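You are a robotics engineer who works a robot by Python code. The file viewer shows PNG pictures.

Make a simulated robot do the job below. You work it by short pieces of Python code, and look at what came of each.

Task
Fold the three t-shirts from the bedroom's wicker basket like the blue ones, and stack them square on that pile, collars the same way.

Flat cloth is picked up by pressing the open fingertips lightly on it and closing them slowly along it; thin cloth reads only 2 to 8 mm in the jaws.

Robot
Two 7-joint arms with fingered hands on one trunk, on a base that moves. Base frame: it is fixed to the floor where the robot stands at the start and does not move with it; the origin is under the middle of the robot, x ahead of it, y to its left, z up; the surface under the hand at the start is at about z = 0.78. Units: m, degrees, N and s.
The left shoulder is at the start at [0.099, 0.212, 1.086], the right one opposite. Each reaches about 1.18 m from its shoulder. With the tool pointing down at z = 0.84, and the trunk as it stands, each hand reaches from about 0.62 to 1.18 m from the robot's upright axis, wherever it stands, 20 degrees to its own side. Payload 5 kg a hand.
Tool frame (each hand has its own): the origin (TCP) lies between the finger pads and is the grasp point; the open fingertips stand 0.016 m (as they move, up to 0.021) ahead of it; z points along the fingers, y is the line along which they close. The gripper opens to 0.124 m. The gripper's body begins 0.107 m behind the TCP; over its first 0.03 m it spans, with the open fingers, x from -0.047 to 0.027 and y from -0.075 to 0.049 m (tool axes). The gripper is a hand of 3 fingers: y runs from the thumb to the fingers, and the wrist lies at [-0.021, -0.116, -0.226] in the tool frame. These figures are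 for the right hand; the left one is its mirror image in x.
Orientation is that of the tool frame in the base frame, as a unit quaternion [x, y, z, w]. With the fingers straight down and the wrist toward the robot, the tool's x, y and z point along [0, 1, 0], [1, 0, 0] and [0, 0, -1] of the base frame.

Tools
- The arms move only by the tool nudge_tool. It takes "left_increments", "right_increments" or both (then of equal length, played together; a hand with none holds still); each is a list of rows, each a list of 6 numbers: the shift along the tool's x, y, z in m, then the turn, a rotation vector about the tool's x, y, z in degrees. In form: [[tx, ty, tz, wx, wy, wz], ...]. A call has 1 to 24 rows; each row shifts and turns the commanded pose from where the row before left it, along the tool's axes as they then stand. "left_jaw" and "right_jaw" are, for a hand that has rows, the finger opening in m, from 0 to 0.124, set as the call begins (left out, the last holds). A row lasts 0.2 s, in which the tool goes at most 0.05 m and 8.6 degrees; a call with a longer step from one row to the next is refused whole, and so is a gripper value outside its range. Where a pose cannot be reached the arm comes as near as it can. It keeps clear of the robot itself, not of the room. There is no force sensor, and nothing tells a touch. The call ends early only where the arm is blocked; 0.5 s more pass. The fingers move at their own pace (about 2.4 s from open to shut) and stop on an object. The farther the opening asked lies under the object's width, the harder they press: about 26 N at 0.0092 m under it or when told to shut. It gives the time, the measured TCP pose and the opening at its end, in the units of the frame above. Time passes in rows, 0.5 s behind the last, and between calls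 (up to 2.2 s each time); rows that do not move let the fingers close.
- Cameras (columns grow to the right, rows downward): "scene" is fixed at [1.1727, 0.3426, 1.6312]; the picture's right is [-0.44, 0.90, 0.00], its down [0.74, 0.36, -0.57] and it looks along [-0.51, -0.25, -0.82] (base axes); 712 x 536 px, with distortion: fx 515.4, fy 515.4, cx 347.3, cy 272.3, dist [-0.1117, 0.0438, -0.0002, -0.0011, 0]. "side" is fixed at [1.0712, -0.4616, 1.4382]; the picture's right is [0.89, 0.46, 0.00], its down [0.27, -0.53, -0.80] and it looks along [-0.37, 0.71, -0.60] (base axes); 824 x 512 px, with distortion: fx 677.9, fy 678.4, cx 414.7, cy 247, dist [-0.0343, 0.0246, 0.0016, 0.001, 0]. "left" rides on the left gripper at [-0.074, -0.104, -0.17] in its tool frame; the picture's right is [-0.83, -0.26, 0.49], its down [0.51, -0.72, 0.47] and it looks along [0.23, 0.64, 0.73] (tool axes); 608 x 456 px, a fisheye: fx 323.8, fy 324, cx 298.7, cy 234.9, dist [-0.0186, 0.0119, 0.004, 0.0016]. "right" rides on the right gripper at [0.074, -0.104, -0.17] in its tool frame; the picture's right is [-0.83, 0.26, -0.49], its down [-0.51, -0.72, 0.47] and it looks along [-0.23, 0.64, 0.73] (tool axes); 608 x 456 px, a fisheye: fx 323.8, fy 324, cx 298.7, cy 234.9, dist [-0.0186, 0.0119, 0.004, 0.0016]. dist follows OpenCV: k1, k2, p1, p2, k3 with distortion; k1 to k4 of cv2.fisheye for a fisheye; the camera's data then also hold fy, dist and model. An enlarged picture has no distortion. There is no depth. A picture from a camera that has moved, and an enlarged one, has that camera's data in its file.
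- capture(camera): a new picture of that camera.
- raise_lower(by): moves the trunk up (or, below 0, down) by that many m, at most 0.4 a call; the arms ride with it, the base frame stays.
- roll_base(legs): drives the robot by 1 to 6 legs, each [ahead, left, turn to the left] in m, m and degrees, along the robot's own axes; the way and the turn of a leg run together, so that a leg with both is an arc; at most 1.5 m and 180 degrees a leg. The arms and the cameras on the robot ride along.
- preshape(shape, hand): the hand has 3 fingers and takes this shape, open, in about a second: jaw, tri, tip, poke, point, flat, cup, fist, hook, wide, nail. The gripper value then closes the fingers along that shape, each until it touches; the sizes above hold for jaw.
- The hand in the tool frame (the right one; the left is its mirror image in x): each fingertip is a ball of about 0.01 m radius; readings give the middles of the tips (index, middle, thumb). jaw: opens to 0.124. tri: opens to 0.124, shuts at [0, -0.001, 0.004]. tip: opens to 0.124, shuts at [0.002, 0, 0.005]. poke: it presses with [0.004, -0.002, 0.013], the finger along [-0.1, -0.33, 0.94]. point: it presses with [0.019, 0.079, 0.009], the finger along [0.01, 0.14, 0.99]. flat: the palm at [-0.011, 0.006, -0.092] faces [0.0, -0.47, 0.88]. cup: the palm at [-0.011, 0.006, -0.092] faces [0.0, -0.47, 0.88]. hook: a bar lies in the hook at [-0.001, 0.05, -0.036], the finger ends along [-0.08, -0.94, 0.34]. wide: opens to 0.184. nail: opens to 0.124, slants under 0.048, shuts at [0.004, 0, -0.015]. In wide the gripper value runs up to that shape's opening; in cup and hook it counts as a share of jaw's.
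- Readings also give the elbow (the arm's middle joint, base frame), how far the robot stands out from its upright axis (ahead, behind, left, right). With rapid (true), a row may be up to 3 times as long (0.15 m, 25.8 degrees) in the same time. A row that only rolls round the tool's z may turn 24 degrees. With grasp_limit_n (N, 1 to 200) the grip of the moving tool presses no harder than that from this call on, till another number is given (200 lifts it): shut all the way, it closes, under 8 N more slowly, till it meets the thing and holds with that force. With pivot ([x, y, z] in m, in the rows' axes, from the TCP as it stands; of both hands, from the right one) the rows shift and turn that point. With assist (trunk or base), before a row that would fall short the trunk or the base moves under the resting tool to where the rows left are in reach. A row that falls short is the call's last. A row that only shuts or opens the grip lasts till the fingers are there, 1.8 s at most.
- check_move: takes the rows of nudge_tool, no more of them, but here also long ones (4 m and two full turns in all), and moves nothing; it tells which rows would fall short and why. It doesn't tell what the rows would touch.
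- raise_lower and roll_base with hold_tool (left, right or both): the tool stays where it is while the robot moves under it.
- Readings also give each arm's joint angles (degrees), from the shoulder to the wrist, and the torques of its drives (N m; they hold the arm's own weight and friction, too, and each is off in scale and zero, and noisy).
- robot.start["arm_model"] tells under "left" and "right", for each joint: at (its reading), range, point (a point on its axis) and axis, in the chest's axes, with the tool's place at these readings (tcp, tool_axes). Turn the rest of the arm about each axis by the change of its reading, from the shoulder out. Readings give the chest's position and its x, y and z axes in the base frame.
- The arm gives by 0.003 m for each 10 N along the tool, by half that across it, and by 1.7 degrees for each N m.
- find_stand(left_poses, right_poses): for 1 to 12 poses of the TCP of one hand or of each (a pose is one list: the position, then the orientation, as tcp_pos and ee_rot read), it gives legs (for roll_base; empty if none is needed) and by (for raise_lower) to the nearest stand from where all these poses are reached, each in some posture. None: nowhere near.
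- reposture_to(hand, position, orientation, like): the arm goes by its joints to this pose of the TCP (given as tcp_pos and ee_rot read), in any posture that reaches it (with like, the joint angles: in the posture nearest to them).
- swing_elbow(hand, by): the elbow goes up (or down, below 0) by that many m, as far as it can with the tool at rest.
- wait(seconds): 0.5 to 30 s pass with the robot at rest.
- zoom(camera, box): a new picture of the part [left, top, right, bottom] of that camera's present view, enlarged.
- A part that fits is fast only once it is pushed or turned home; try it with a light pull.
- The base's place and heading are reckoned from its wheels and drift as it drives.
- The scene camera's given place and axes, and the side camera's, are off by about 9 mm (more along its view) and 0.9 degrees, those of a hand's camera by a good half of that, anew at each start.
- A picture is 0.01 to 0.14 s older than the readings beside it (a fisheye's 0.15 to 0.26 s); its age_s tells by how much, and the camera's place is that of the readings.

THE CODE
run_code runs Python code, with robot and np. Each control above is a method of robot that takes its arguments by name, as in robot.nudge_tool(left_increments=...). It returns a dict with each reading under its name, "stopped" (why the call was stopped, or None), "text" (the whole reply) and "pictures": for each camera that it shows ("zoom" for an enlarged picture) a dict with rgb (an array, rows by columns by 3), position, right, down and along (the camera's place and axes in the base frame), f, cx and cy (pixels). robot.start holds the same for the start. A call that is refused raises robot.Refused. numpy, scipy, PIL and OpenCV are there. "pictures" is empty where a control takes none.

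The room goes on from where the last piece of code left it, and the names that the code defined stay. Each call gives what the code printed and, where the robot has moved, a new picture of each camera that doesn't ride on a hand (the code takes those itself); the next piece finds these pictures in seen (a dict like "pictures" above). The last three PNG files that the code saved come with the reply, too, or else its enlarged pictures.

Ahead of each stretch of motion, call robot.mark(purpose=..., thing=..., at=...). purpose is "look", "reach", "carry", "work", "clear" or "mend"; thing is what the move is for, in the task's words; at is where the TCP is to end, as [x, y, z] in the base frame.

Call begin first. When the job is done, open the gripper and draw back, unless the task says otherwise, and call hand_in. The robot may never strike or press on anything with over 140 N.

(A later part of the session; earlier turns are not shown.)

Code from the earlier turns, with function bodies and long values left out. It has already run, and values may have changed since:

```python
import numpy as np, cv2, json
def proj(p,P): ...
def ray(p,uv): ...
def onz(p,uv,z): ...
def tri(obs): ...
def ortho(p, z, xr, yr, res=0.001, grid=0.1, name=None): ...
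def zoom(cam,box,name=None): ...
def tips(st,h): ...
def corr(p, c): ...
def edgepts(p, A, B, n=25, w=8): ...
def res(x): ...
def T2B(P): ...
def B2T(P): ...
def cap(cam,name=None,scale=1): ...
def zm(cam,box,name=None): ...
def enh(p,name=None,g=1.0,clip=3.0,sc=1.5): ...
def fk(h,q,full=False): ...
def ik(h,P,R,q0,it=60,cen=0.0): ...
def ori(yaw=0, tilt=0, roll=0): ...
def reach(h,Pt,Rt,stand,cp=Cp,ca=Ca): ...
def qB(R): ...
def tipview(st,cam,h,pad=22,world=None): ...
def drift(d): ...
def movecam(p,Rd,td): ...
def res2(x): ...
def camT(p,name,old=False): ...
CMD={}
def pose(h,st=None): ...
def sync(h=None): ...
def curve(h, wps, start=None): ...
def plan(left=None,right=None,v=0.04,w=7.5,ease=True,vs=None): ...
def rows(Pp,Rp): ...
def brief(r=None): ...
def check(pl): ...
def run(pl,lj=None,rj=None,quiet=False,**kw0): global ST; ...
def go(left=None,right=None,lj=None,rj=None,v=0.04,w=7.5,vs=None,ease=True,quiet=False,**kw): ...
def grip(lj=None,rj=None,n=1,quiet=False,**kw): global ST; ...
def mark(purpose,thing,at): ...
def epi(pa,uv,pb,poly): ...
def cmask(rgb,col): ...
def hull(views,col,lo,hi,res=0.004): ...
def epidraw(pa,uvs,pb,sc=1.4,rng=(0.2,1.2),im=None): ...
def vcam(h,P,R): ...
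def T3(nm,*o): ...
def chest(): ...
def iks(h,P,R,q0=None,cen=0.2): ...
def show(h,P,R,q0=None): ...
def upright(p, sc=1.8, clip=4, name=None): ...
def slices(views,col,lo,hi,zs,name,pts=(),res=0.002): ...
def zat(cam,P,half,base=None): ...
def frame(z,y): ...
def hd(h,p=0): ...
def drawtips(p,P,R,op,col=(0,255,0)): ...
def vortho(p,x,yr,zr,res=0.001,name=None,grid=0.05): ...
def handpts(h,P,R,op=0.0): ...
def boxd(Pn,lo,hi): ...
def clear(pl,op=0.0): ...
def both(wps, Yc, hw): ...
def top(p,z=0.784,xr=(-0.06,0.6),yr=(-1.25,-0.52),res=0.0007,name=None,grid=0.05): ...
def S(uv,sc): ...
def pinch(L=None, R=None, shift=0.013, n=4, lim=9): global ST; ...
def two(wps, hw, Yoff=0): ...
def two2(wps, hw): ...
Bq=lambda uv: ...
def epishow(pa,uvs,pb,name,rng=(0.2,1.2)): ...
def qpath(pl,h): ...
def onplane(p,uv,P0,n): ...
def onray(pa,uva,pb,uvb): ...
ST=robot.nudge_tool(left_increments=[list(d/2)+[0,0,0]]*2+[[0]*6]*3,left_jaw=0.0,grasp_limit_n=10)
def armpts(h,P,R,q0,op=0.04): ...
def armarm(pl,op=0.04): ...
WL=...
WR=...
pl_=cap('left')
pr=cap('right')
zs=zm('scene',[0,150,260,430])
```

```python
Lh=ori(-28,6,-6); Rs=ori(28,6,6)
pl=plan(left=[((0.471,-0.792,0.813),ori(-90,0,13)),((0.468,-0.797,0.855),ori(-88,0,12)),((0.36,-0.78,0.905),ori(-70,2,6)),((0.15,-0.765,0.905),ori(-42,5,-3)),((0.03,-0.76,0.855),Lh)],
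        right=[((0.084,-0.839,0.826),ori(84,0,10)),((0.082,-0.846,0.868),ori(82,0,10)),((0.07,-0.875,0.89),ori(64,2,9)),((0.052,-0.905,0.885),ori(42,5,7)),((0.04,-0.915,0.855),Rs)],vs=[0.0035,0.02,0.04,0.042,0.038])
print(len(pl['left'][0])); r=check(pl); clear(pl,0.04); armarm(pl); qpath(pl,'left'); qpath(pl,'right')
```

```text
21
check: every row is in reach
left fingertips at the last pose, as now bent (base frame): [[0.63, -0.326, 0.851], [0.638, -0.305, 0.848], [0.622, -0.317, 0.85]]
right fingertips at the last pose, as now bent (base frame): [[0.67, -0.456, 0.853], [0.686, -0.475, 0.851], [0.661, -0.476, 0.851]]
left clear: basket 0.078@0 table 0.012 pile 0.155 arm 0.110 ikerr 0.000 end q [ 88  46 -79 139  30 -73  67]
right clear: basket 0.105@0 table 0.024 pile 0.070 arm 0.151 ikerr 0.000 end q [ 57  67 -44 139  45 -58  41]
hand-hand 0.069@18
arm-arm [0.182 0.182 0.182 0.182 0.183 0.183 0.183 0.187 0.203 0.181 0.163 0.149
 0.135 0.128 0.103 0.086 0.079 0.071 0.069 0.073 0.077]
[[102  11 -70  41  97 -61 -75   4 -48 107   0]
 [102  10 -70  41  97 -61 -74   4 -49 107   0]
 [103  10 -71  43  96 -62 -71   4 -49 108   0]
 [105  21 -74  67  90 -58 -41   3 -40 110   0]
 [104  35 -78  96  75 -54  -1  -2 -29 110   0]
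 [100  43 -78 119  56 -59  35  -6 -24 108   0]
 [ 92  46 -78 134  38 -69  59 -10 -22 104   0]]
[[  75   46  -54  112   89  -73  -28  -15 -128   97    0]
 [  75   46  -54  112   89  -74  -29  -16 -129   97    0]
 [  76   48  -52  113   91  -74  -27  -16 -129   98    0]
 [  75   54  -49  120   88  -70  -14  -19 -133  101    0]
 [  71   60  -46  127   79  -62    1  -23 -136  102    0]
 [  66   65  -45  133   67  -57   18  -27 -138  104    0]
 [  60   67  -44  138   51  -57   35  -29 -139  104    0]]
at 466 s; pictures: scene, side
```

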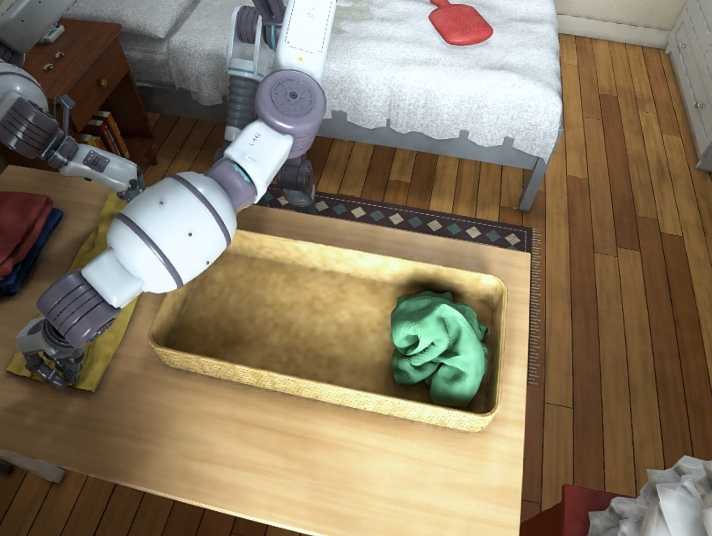

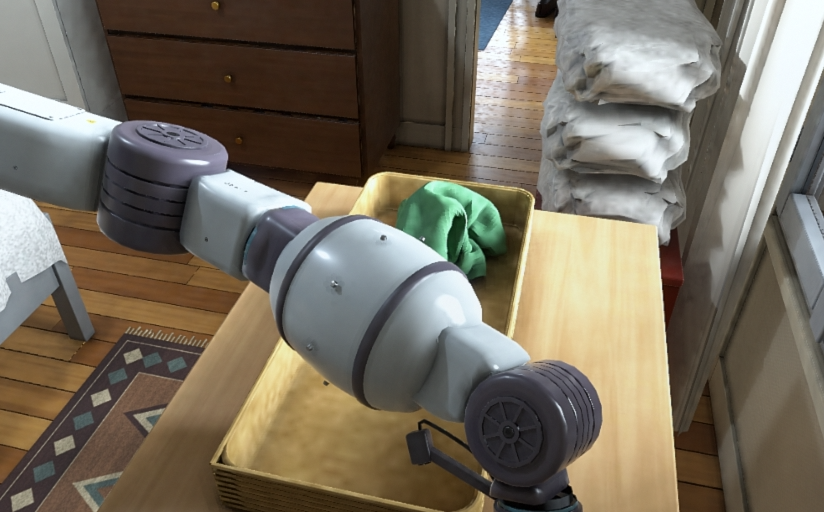

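```python
mark('reach','yellow t-shirt shoulders',(0.03,-0.76,0.855))
run(pl,lj=0.04,rj=0.04)
pl_=cap('left'); pr=cap('right'); top(pl_,0.79,(-0.05,0.25),(-0.98,-0.68),res=0.0004,name='b.png'); top(pr,0.79,(-0.05,0.25),(-0.98,-0.68),res=0.0004,name='c.png');
zs=zm('scene',[0,150,260,430]); top(zs,0.79,(-0.08,0.56),(-1.12,-0.56),res=0.0006,name='a.png');
```

```text
t=470.8 stop=None
 left p=[ 0.0299 -0.7602  0.8542] err=[-0.1 -0.2 -0.8] 0.3deg open=0.0395 q=[ 87  46 -79 139  30 -73  67] el=[-0.11 -0.22  1.02]
 right p=[ 0.0366 -0.9168  0.8574] err=[-3.4 -1.8  2.4] 0.3deg open=0.0393 q=[ 57  67 -43 140  45 -59  41] el=[-0.31 -1.39  1.03]
at 471 s; pictures: scene, side, b.png, c.png, a.png
```

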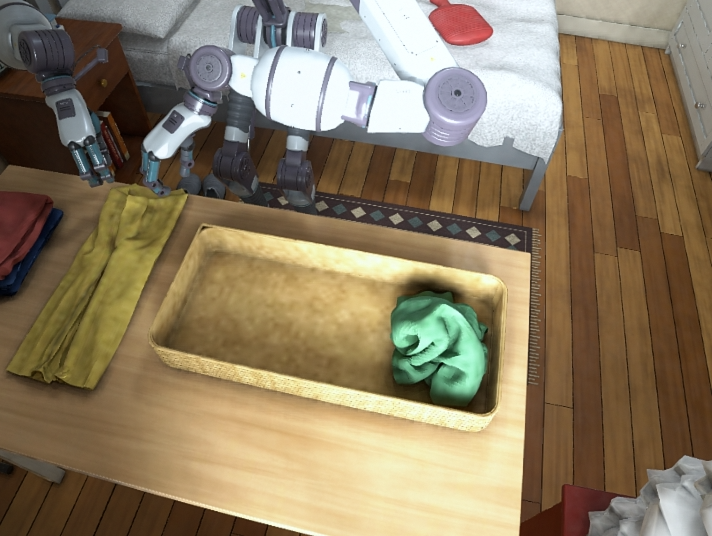

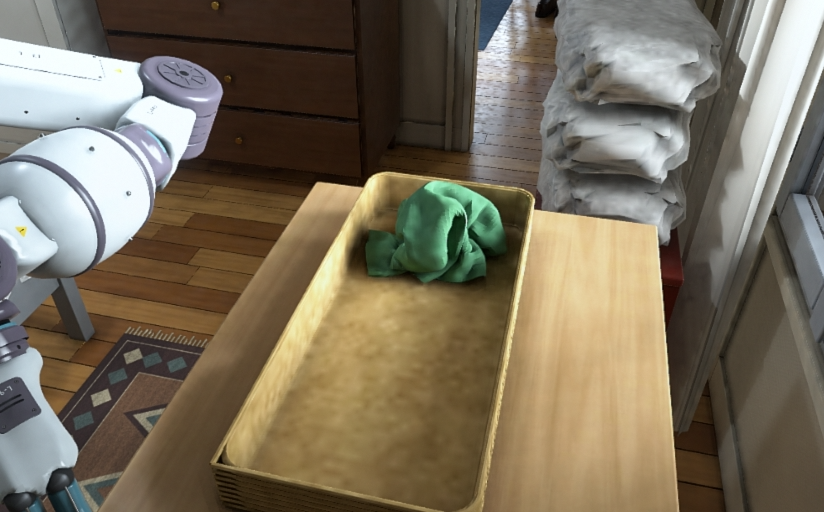

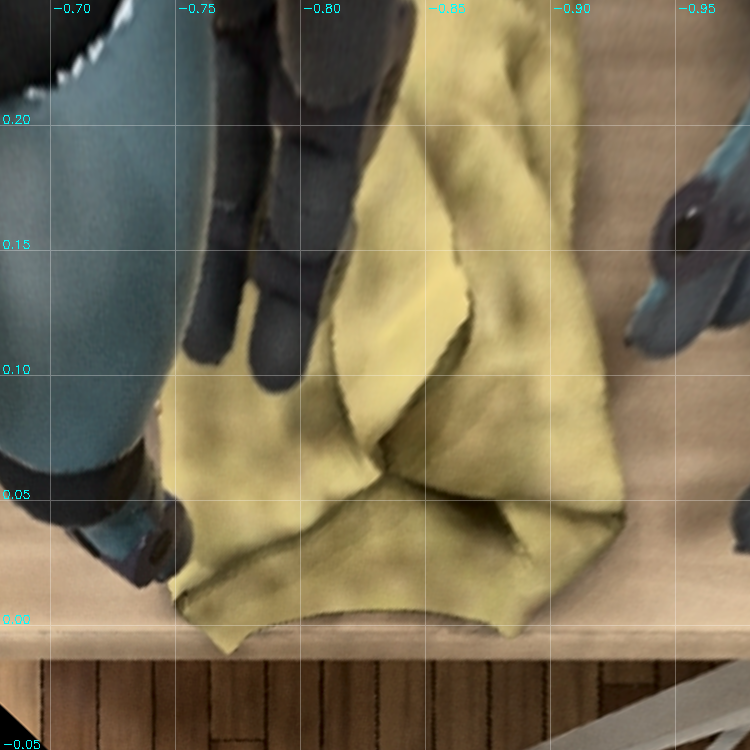

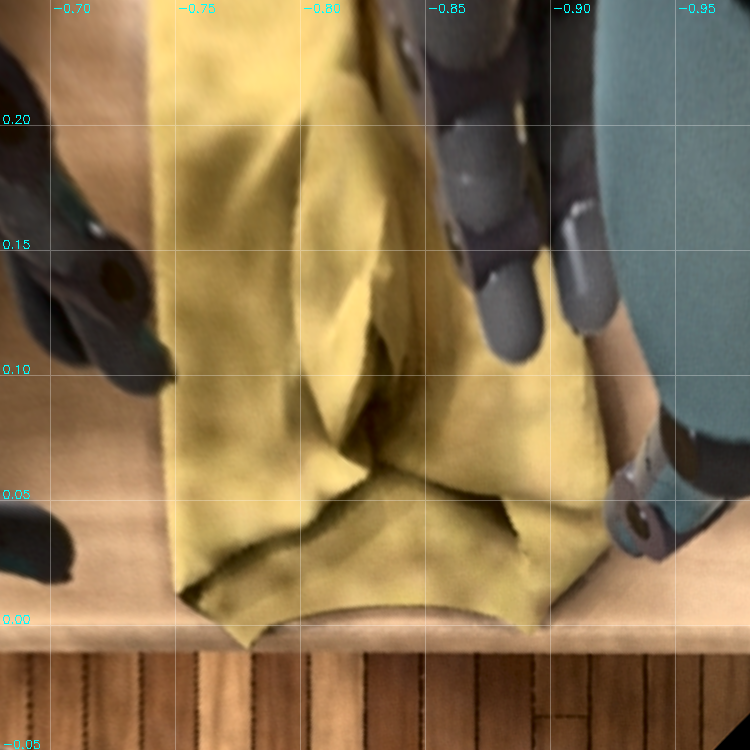

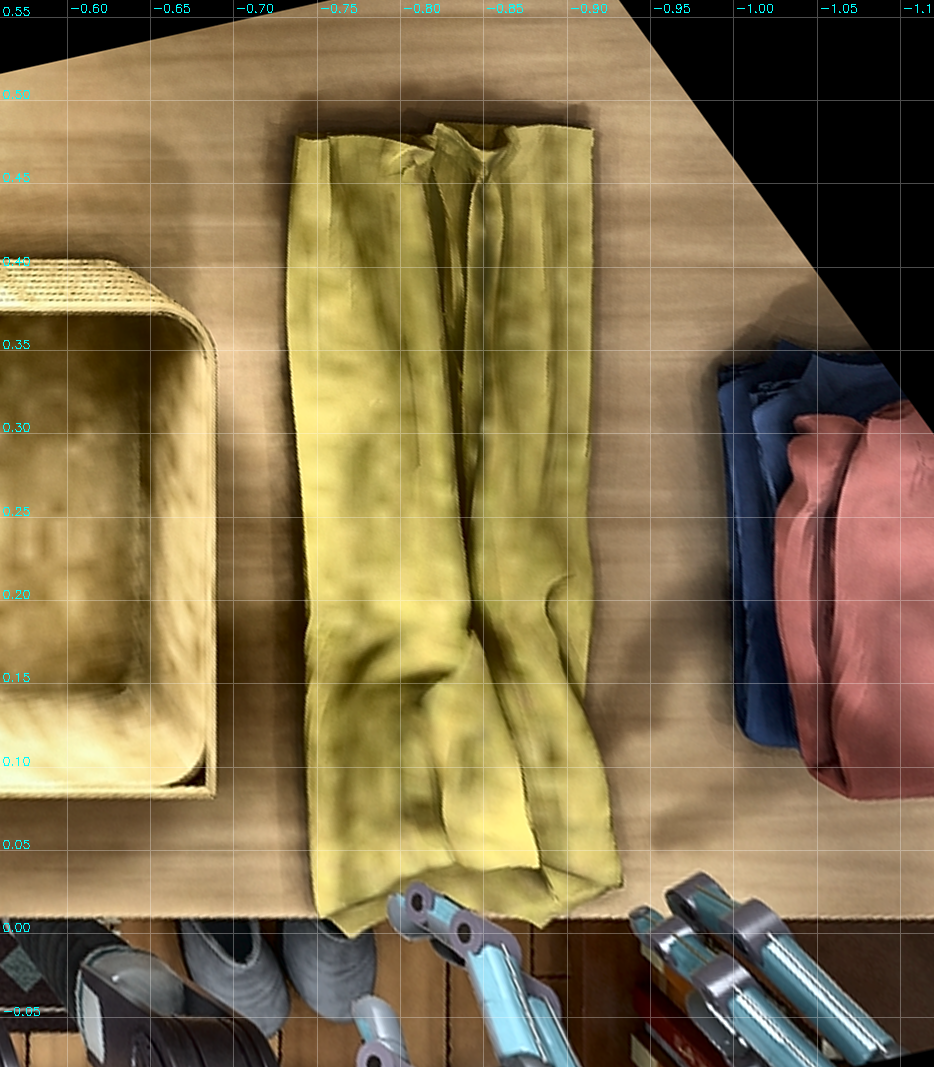

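```python
z3=zat('left',(0.1,-0.83,0.81),0.08); u3=upright(z3,1.3,4,'a.png')
z1=zat('right',(0.1,-0.83,0.81),0.08); u1=upright(z1,1.3,4,'b.png')
z2=zat('scene',(0.1,-0.83,0.81),0.11); u2=upright(z2,1.2,4,'c.png')
print(pl_['position'],pr['position'])
```

```text
[-0.10798395 -0.75393276  1.02318687] [-0.09688546 -0.91947423  1.02439046]
at 471 s; pictures: a.png, b.png, c.png
```

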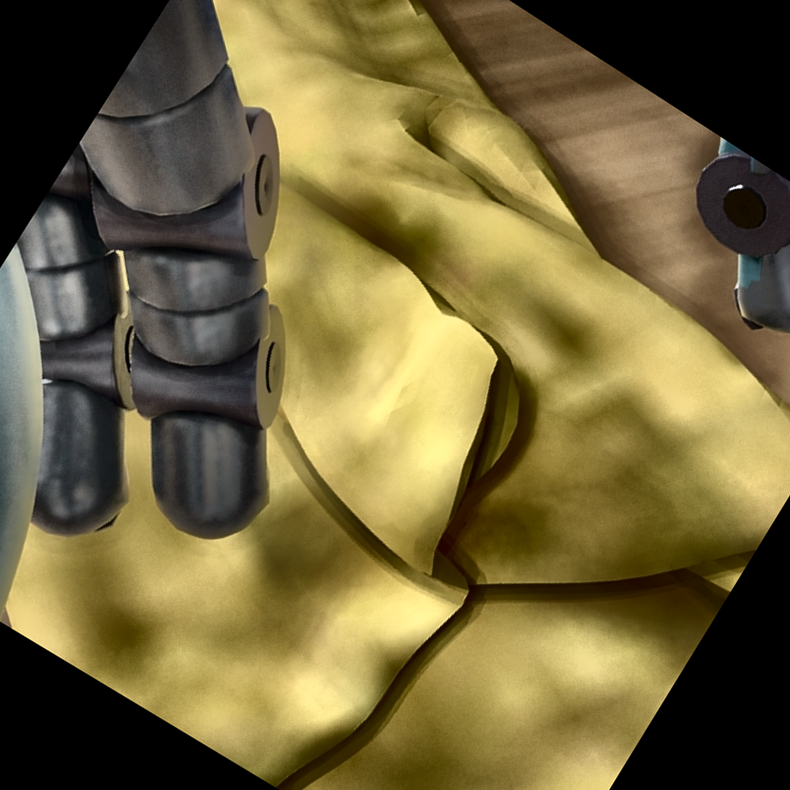

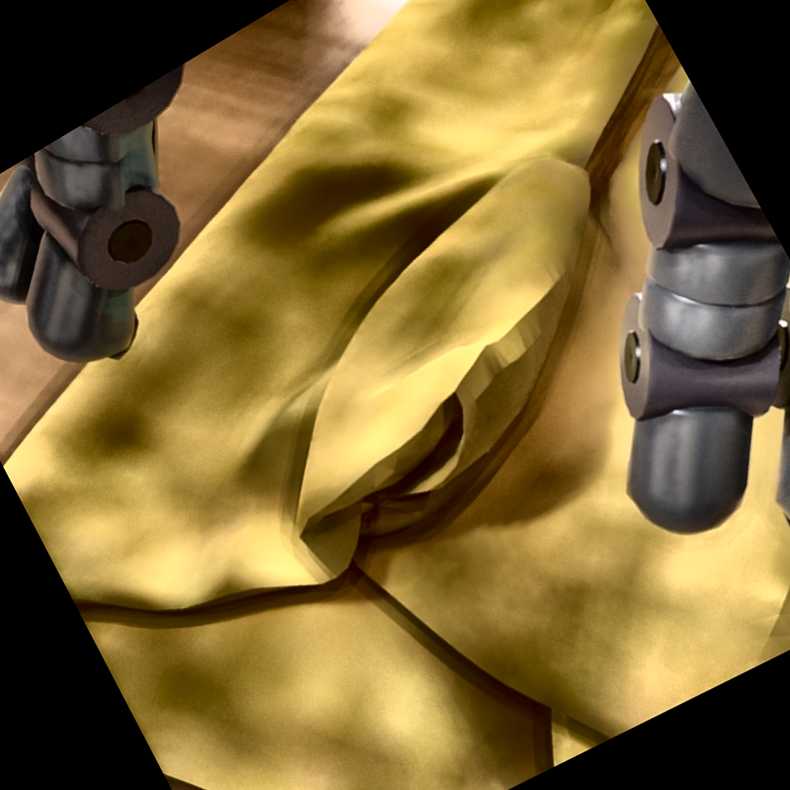

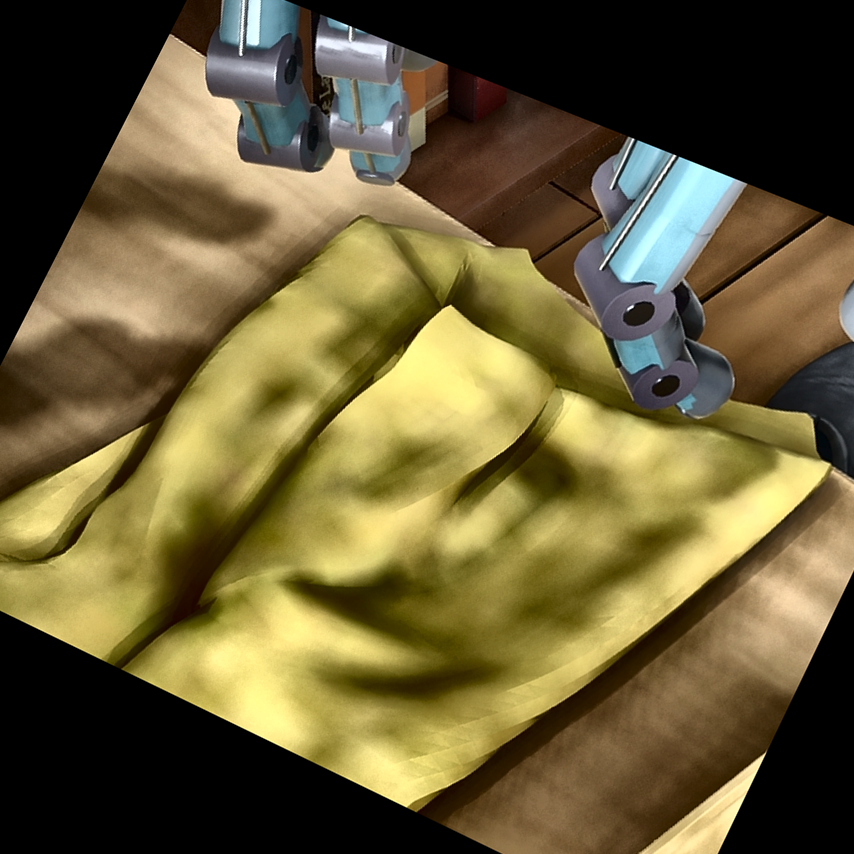

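```python
print('apex',tri([(u3,(497,360)),(u1,(478,345)),(u2,(449,306))]))
print('base',tri([(u3,(432,575)),(u1,(301,537))]))
print('tipL',tri([(u3,(467,592)),(u1,(352,565))]))
print('far',tri([(u1,(545,160)),(u2,(215,600))]))
def o2p(p,X,Y,z=0.79): return proj(p,np.array([[X,Y,z]]))[0]
print('R corner',tri([(pl_,o2p(pl_,0.044,-0.930)),(zs,o2p(zs,0.029,-0.934))]))
print('L corner',tri([(pl_,o2p(pl_,0.009,-0.750)),(pr,o2p(pr,0.013,-0.751))]))
print('neck L',tri([(pl_,o2p(pl_,-0.011,-0.771)),(pr,o2p(pr,-0.008,-0.779))]),'neck R',tri([(pl_,o2p(pl_,-0.005,-0.886)),(pr,o2p(pr,-0.002,-0.896))]))
```

```text
apex (array([ 0.08071344, -0.84539066,  0.83954065]), [0.0054, 0.0071, 0.0023])
base (array([ 0.05743647, -0.82324985,  0.80342313]), [0.001, 0.001])
tipL (array([ 0.0610094 , -0.831992  ,  0.79261837]), [0.0027, 0.0027])
far (array([ 0.1911813 , -0.82385605,  0.8113175 ]), [0.0013, 0.0013])
R corner (array([ 0.03782541, -0.92374819,  0.80032205]), [0.0012, 0.0012])
L corner (array([ 0.01220887, -0.74987133,  0.78753554]), [0.0018, 0.0018])
neck L (array([-0.00455188, -0.77188275,  0.77757466]), [0.0012, 0.0012]) neck R (array([ 0.0028042 , -0.89461072,  0.77512312]), [0.0011, 0.0011])
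at 471 s; pictures: none, as the robot has not moved
```

```python
pl=plan(left=[((0.028,-0.763,0.82),Lh),((0.028,-0.764,0.797),Lh)],right=[((0.044,-0.912,0.82),Rs),((0.045,-0.911,0.7955),Rs)],vs=[0.025,0.014])
clear(pl,0.04)
mark('reach','yellow t-shirt shoulders',(0.028,-0.764,0.797))
run(pl)
pinch(L=0.011,R=0.011,n=4,lim=9)
enh(zat('left',(0.04,-0.79,0.79),0.075),'b.png',sc=1.3); enh(zat('right',(0.045,-0.885,0.79),0.075),'c.png',sc=1.3);
```

```text
left clear: basket 0.102@5 table -0.001 pile 0.193 arm 0.168 ikerr 0.000 end q [ 83  45 -82 135  23 -69  67]
right clear: basket 0.224@5 table -0.002 pile 0.066 arm 0.161 ikerr 0.000 end q [ 52  64 -46 135  38 -54  40]
hand-hand 0.070@5
t=472.3 stop=None
 left p=[ 0.0256 -0.7654  0.7968] err=[-2.4 -1.4 -0.2] 0.3deg open=0.0396 q=[ 82  45 -82 136  22 -69  67] el=[-0.13 -0.22  0.99]
 right p=[ 0.0422 -0.9122  0.799 ] err=[-2.8 -1.2  3.5] 0.4deg open=0.0395 q=[ 52  64 -46 136  38 -55  40] el=[-0.31 -1.38  1.  ]
t=474.1 stop=None
 left p=[ 0.0353 -0.7709  0.7986] err=[-2.5 -1.8  1.6] 0.2deg open=0.0146 q=[ 83  44 -82 134  23 -69  66] el=[-0.12 -0.23  0.99]
 right p=[ 0.0509 -0.9083  0.7997] err=[-3.9 -2.4  4.2] 0.4deg open=0.0000 q=[ 54  63 -47 135  38 -55  40] el=[-0.3  -1.37  1.  ]
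at 475 s; pictures: scene, side, b.png, c.png
```

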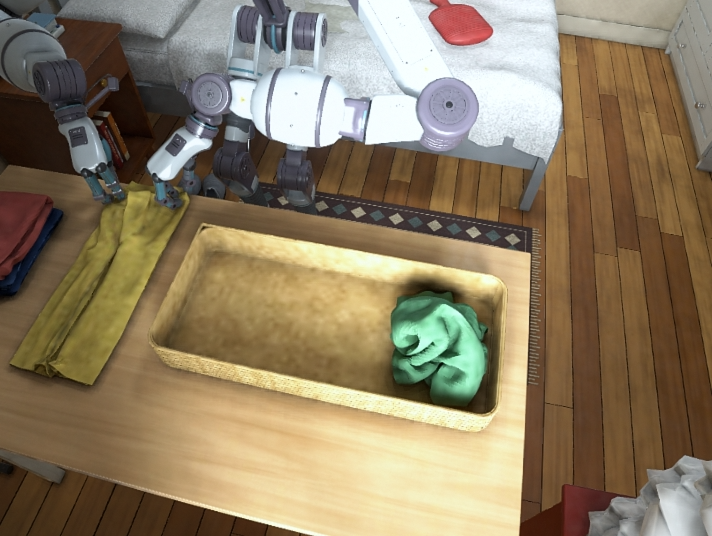

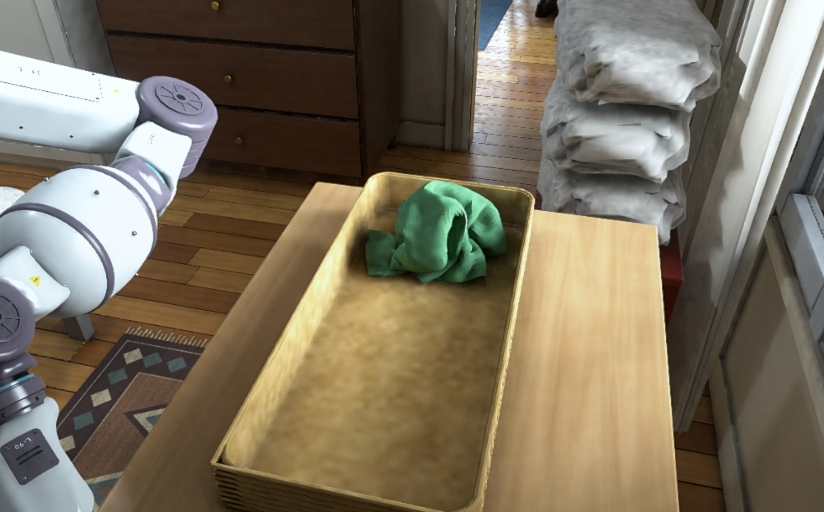

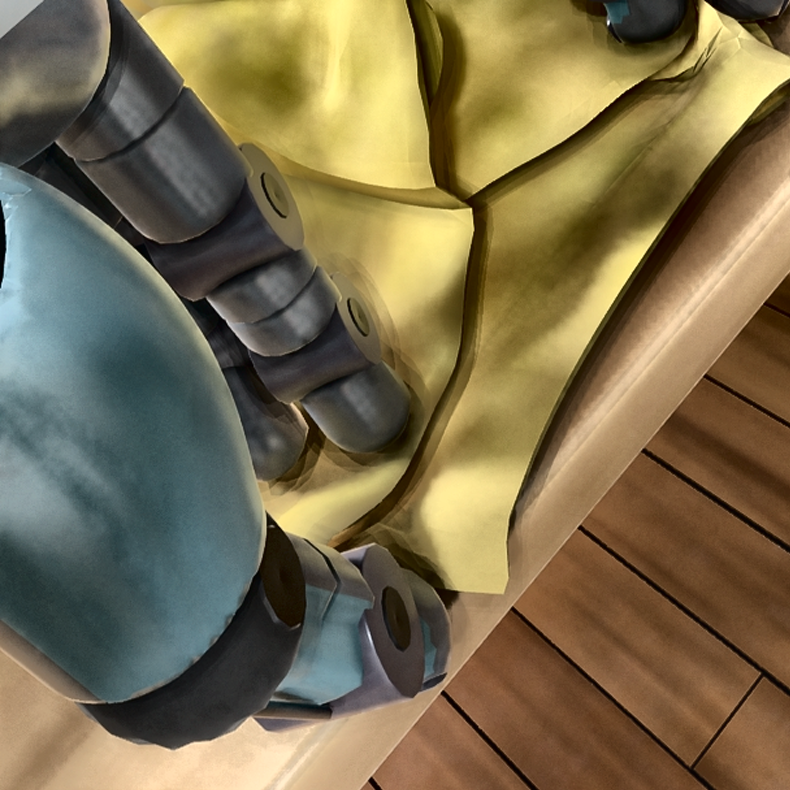

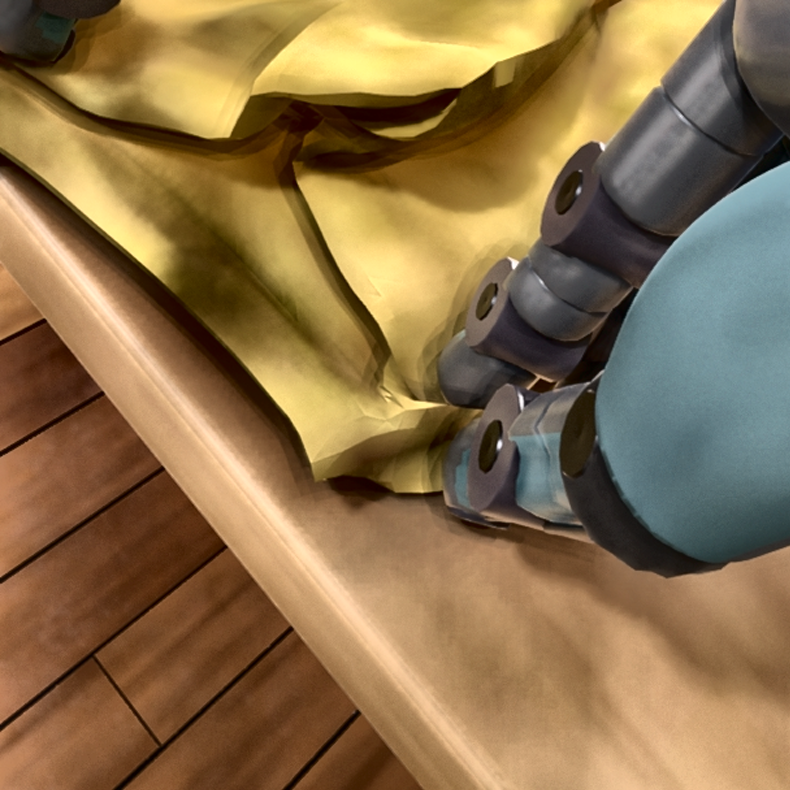

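```python
enh(zat('left',(0.035,-0.775,0.79),0.05),'b.png',sc=1.3)
enh(zat('right',(0.03,-0.77,0.80),0.05),'c.png',sc=1.3)
print(B2T(np.array(ST['left_fingertips'])).round(4) if True else '')
```

```text
[[-0.5133 -0.2989  0.0046]
 [-0.4893 -0.299   0.0043]
 [-0.5156 -0.344   0.0055]]
at 475 s; pictures: b.png, c.png
```

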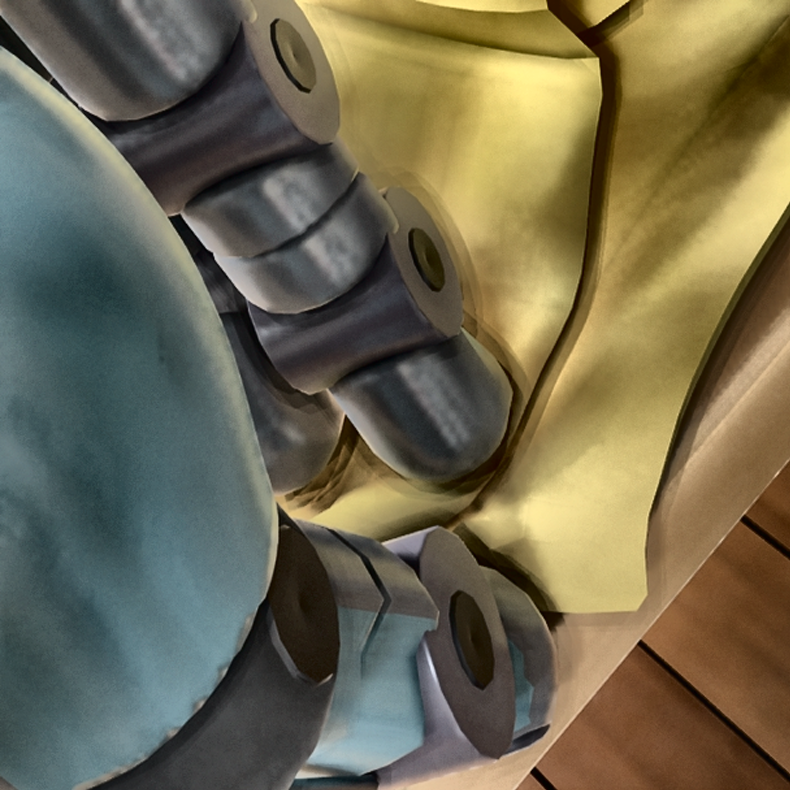

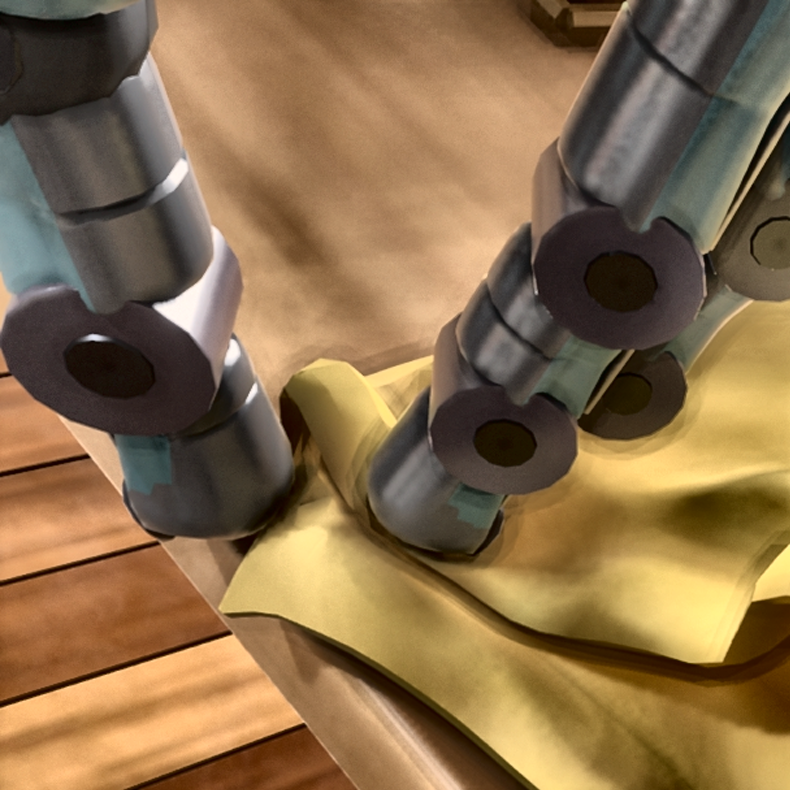

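```python
mark('mend','yellow t-shirt left shoulder pinch',(0.036,-0.768,0.80))
P,Ro=CMD['left']; d=np.array([-0.002,0.001,0.003])
ST=robot.nudge_tool(left_increments=[list(Ro.inv().apply(d))+[0,0,0]]+[[0]*6]*2,left_jaw=0.0,grasp_limit_n=11); CMD['left']=(P+d,Ro); brief()
enh(zat('left',(0.035,-0.775,0.79),0.05),'b.png',sc=1.3)
enh(zat('right',(0.03,-0.77,0.80),0.05),'c.png',sc=1.3)
zs=zm('scene',[0,150,260,430]); top(zs,0.79,(-0.08,0.56),(-1.12,-0.56),res=0.0006,name='a.png');
```

```text
t=476.0 stop=None
 left p=[ 0.0281 -0.7683  0.7975] err=[-7.7 -0.3 -2.5] 0.5deg open=0.0033 q=[ 84  45 -83 135  24 -69  67] el=[-0.12 -0.23  0.99]
 right p=[ 0.0507 -0.9062  0.7987] err=[-4.1 -0.3  3.2] 0.4deg open=0.0000 q=[ 54  63 -47 135  38 -56  40] el=[-0.3  -1.37  0.99]
at 476 s; pictures: scene, side, b.png, c.png, a.png
```

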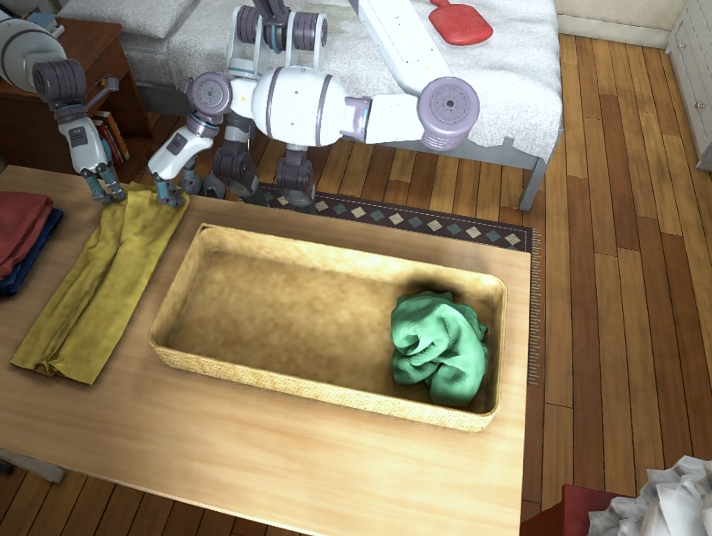

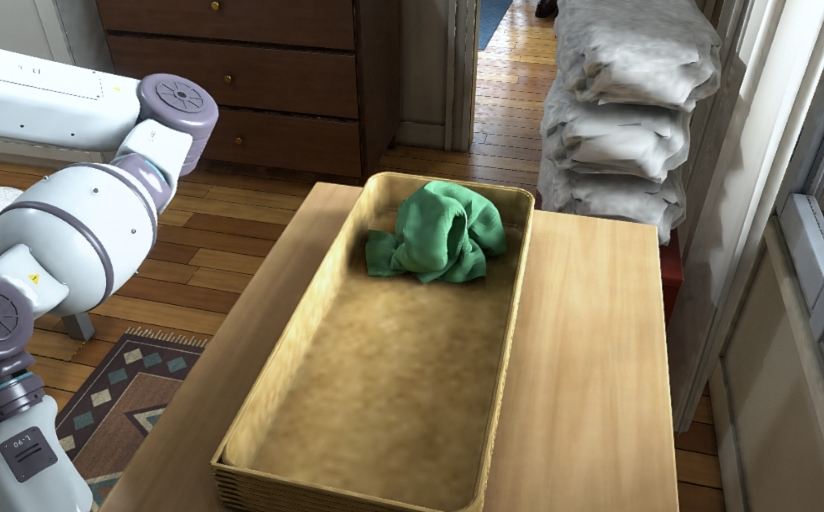

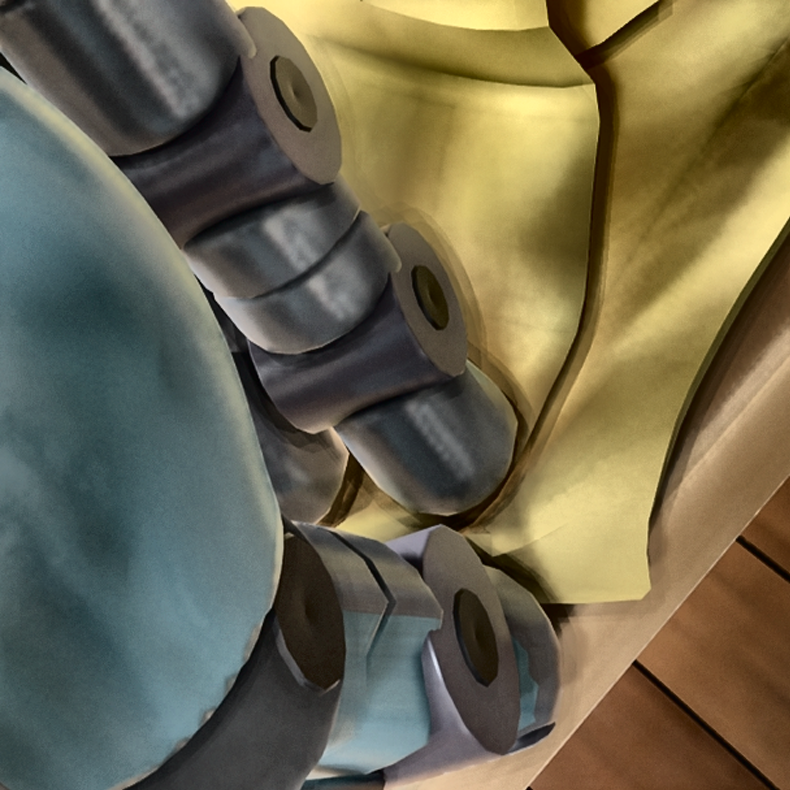

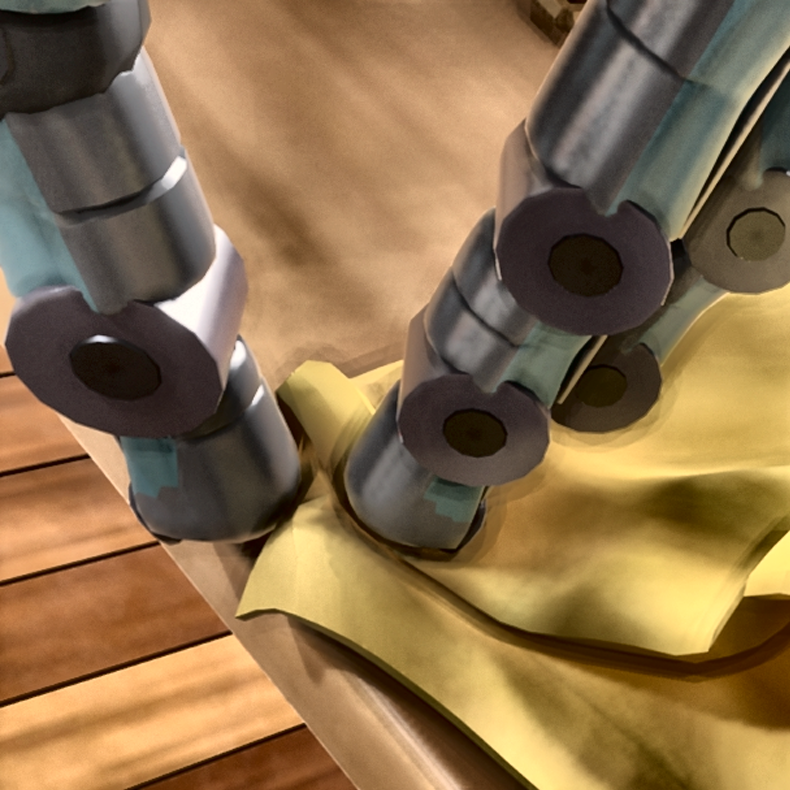

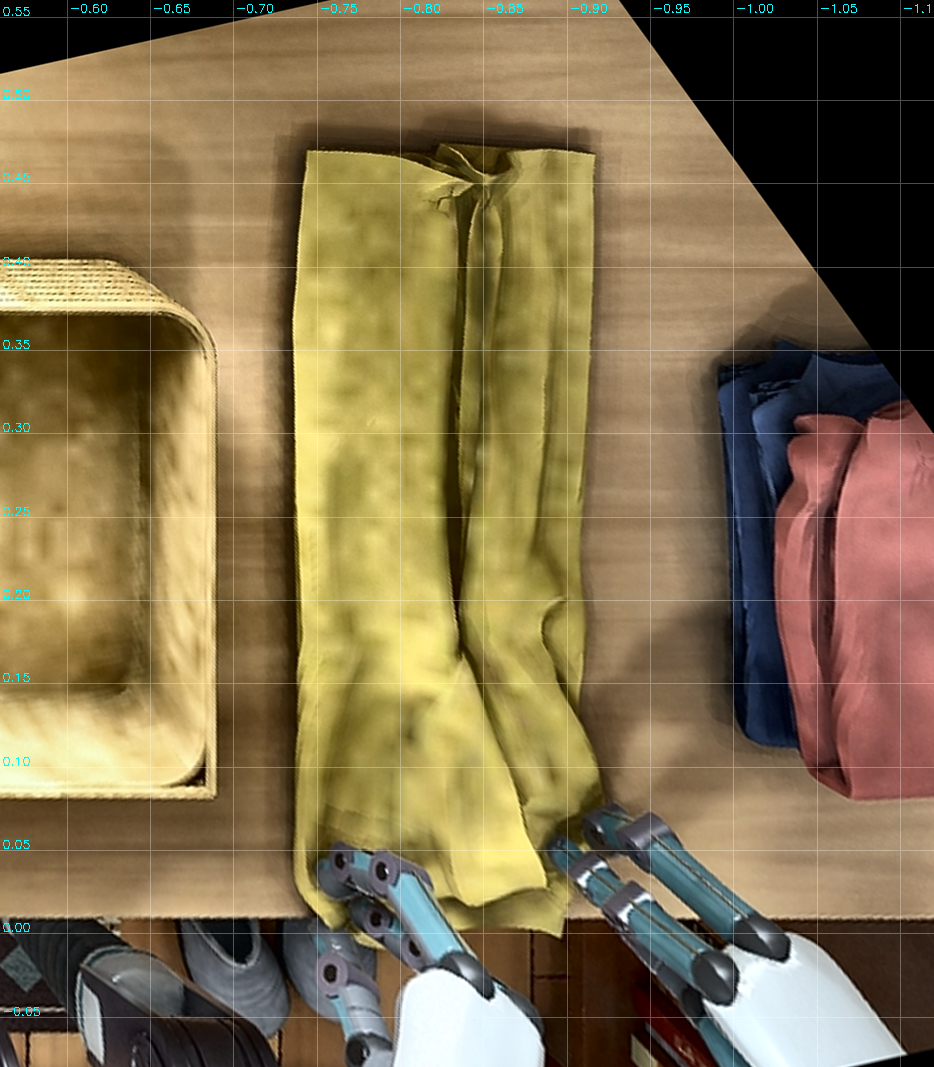

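```python
P,Ro=CMD['left']; d=np.array([-0.006,0.001,0.004])
ST=robot.nudge_tool(left_increments=[list(Ro.inv().apply(d/2))+[0,0,0]]*2+[[0]*6]*1,left_jaw=0.0,grasp_limit_n=11); CMD['left']=(P+d,Ro); brief()
enh(zat('left',(0.03,-0.775,0.79),0.05),'b.png',sc=1.3)
enh(zat('right',(0.03,-0.77,0.80),0.05),'c.png',sc=1.3)
print(np.round(ST['left_fingertips'],4))
```

```text
t=477.1 stop=None
 left p=[ 0.0279 -0.768   0.8032] err=[-1.8 -0.9 -0.8] 0.2deg open=0.0031 q=[ 84  45 -82 136  23 -70  67] el=[-0.12 -0.22  0.99]
 right p=[ 0.0508 -0.9077  0.7984] err=[-3.9 -1.7  2.9] 0.3deg open=0.0000 q=[ 54  63 -47 135  39 -56  40] el=[-0.3  -1.37  0.99]
[[-0.0086 -0.0004  0.004 ]
 [ 0.0164  0.0023  0.004 ]
 [-0.0002 -0.018   0.0022]]
at 477 s; pictures: scene, side, b.png, c.png
```

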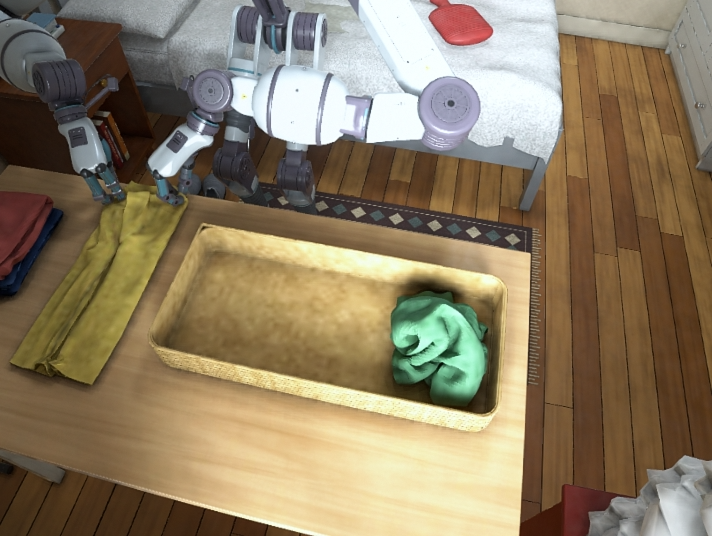

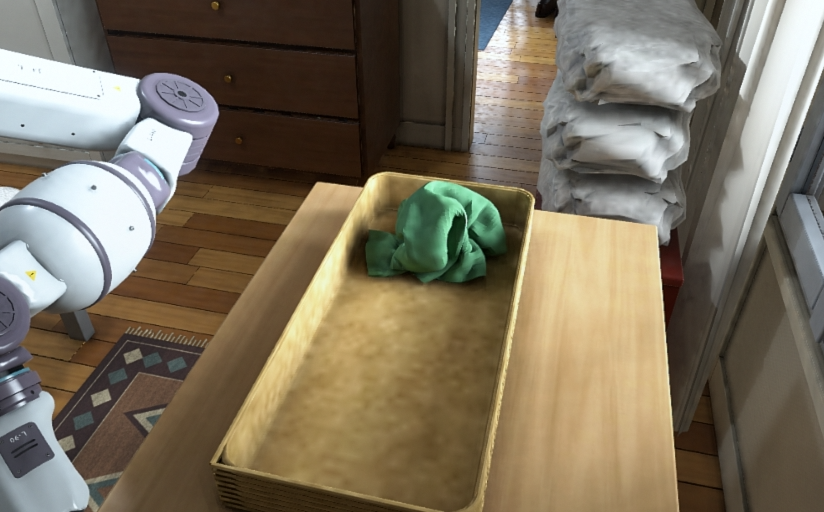

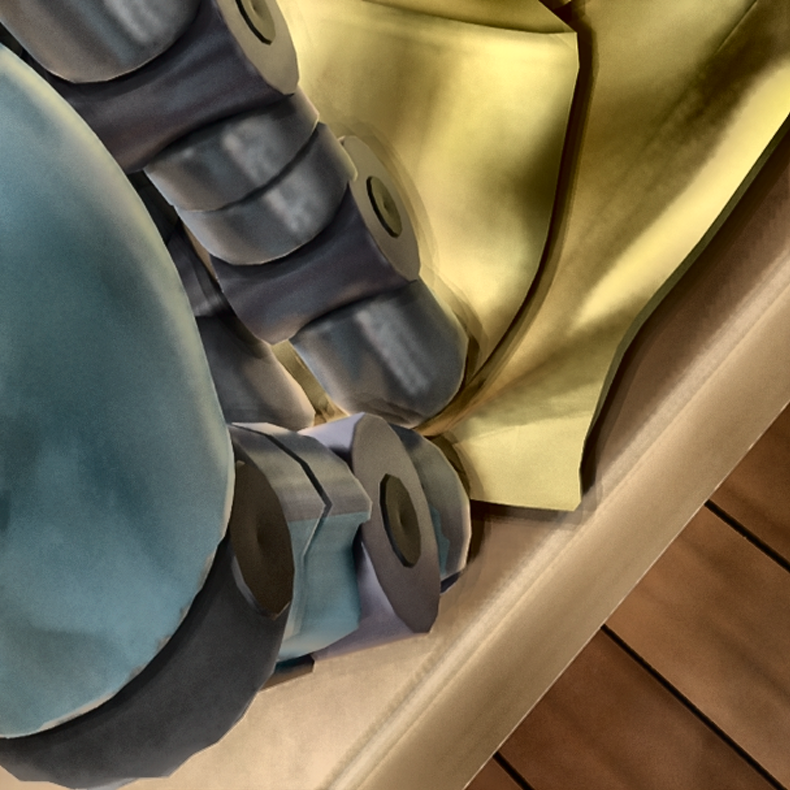

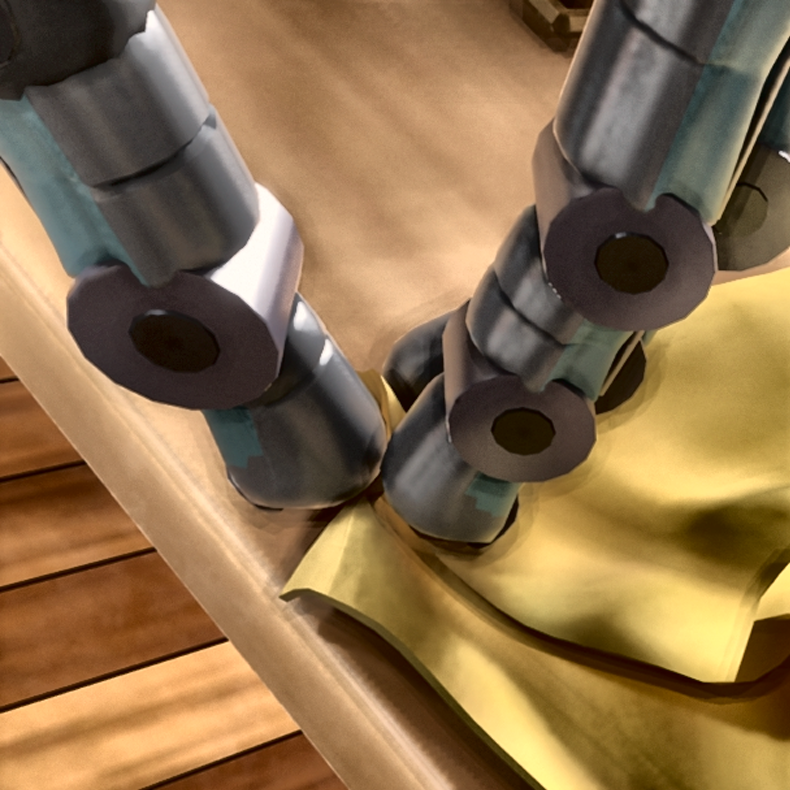

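```python
oL=[ori(-24,3,-8),ori(-19,-2,-11),ori(-13,-9,-14),ori(-8,-15,-17),ori(-5,-19,-19),ori(-3,-22,-20)]
oR=[ori(24,3,8),ori(19,-2,11),ori(13,-9,14),ori(8,-15,17),ori(5,-19,19),ori(3,-22,20)]
HL=[((x,y,z),o) for (x,y,z),o in zip([(0.072,-0.764,0.872),(0.14,-0.761,0.932),(0.252,-0.758,0.96),(0.368,-0.756,0.927),(0.434,-0.755,0.868),(0.463,-0.755,0.818)],oL)]
HR=[((x,y,z),o) for (x,y,z),o in zip([(0.092,-0.905,0.863),(0.15,-0.903,0.916),(0.247,-0.90,0.942),(0.348,-0.899,0.912),(0.407,-0.898,0.86),(0.436,-0.898,0.815)],oR)]
pl=plan(left=HL,right=HR,v=0.028); r=check(pl); clear(pl); armarm(pl,0)
mark('work','yellow t-shirt, half fold',(0.463,-0.755,0.818))
go(left=HL[:2],right=HR[:2],vs=[0.02,0.028])
pl_=cap('left'); pr=cap('right'); enh(pl_,'b.png',sc=1.5); enh(pr,'c.png',sc=1.5);
```

```text
check: every row is in reach
left fingertips at the last pose, as now bent (base frame): [[1.047, -0.22, 0.817], [1.045, -0.198, 0.808], [1.03, -0.213, 0.821]]
right fingertips at the last pose, as now bent (base frame): [[1.053, -0.346, 0.812], [1.059, -0.368, 0.806], [1.04, -0.361, 0.816]]
left clear: basket 0.082@22 table 0.008 pile 0.199 arm 0.125 ikerr 0.000 end q [102  11 -68  41  77 -67  24]
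right clear: basket 0.224@19 table -0.001 pile 0.063 arm 0.159 ikerr 0.000 end q [ 93  23 -49  53  67 -76  17]
hand-hand 0.075@11
arm-arm [0.076 0.077 0.079 0.08  0.082 0.084 0.085 0.082 0.08  0.078 0.076 0.075
 0.075 0.077 0.079 0.08  0.082 0.085 0.088 0.09  0.092 0.094 0.094]
t=479.4 stop=None
 left p=[ 0.1377 -0.7615  0.9333] err=[-2.3 -0.5  1.3] 0.4deg open=0.0016 q=[ 98  42 -72 124  53 -75  64] el=[-0.06 -0.25  1.07]
 right p=[ 0.147  -0.9037  0.919 ] err=[-3.  -0.7  3. ] 0.1deg open=0.0000 q=[ 74  54 -43 124  59 -76  40] el=[-0.19 -1.33  1.  ]
at 480 s; pictures: scene, side, b.png, c.png
```

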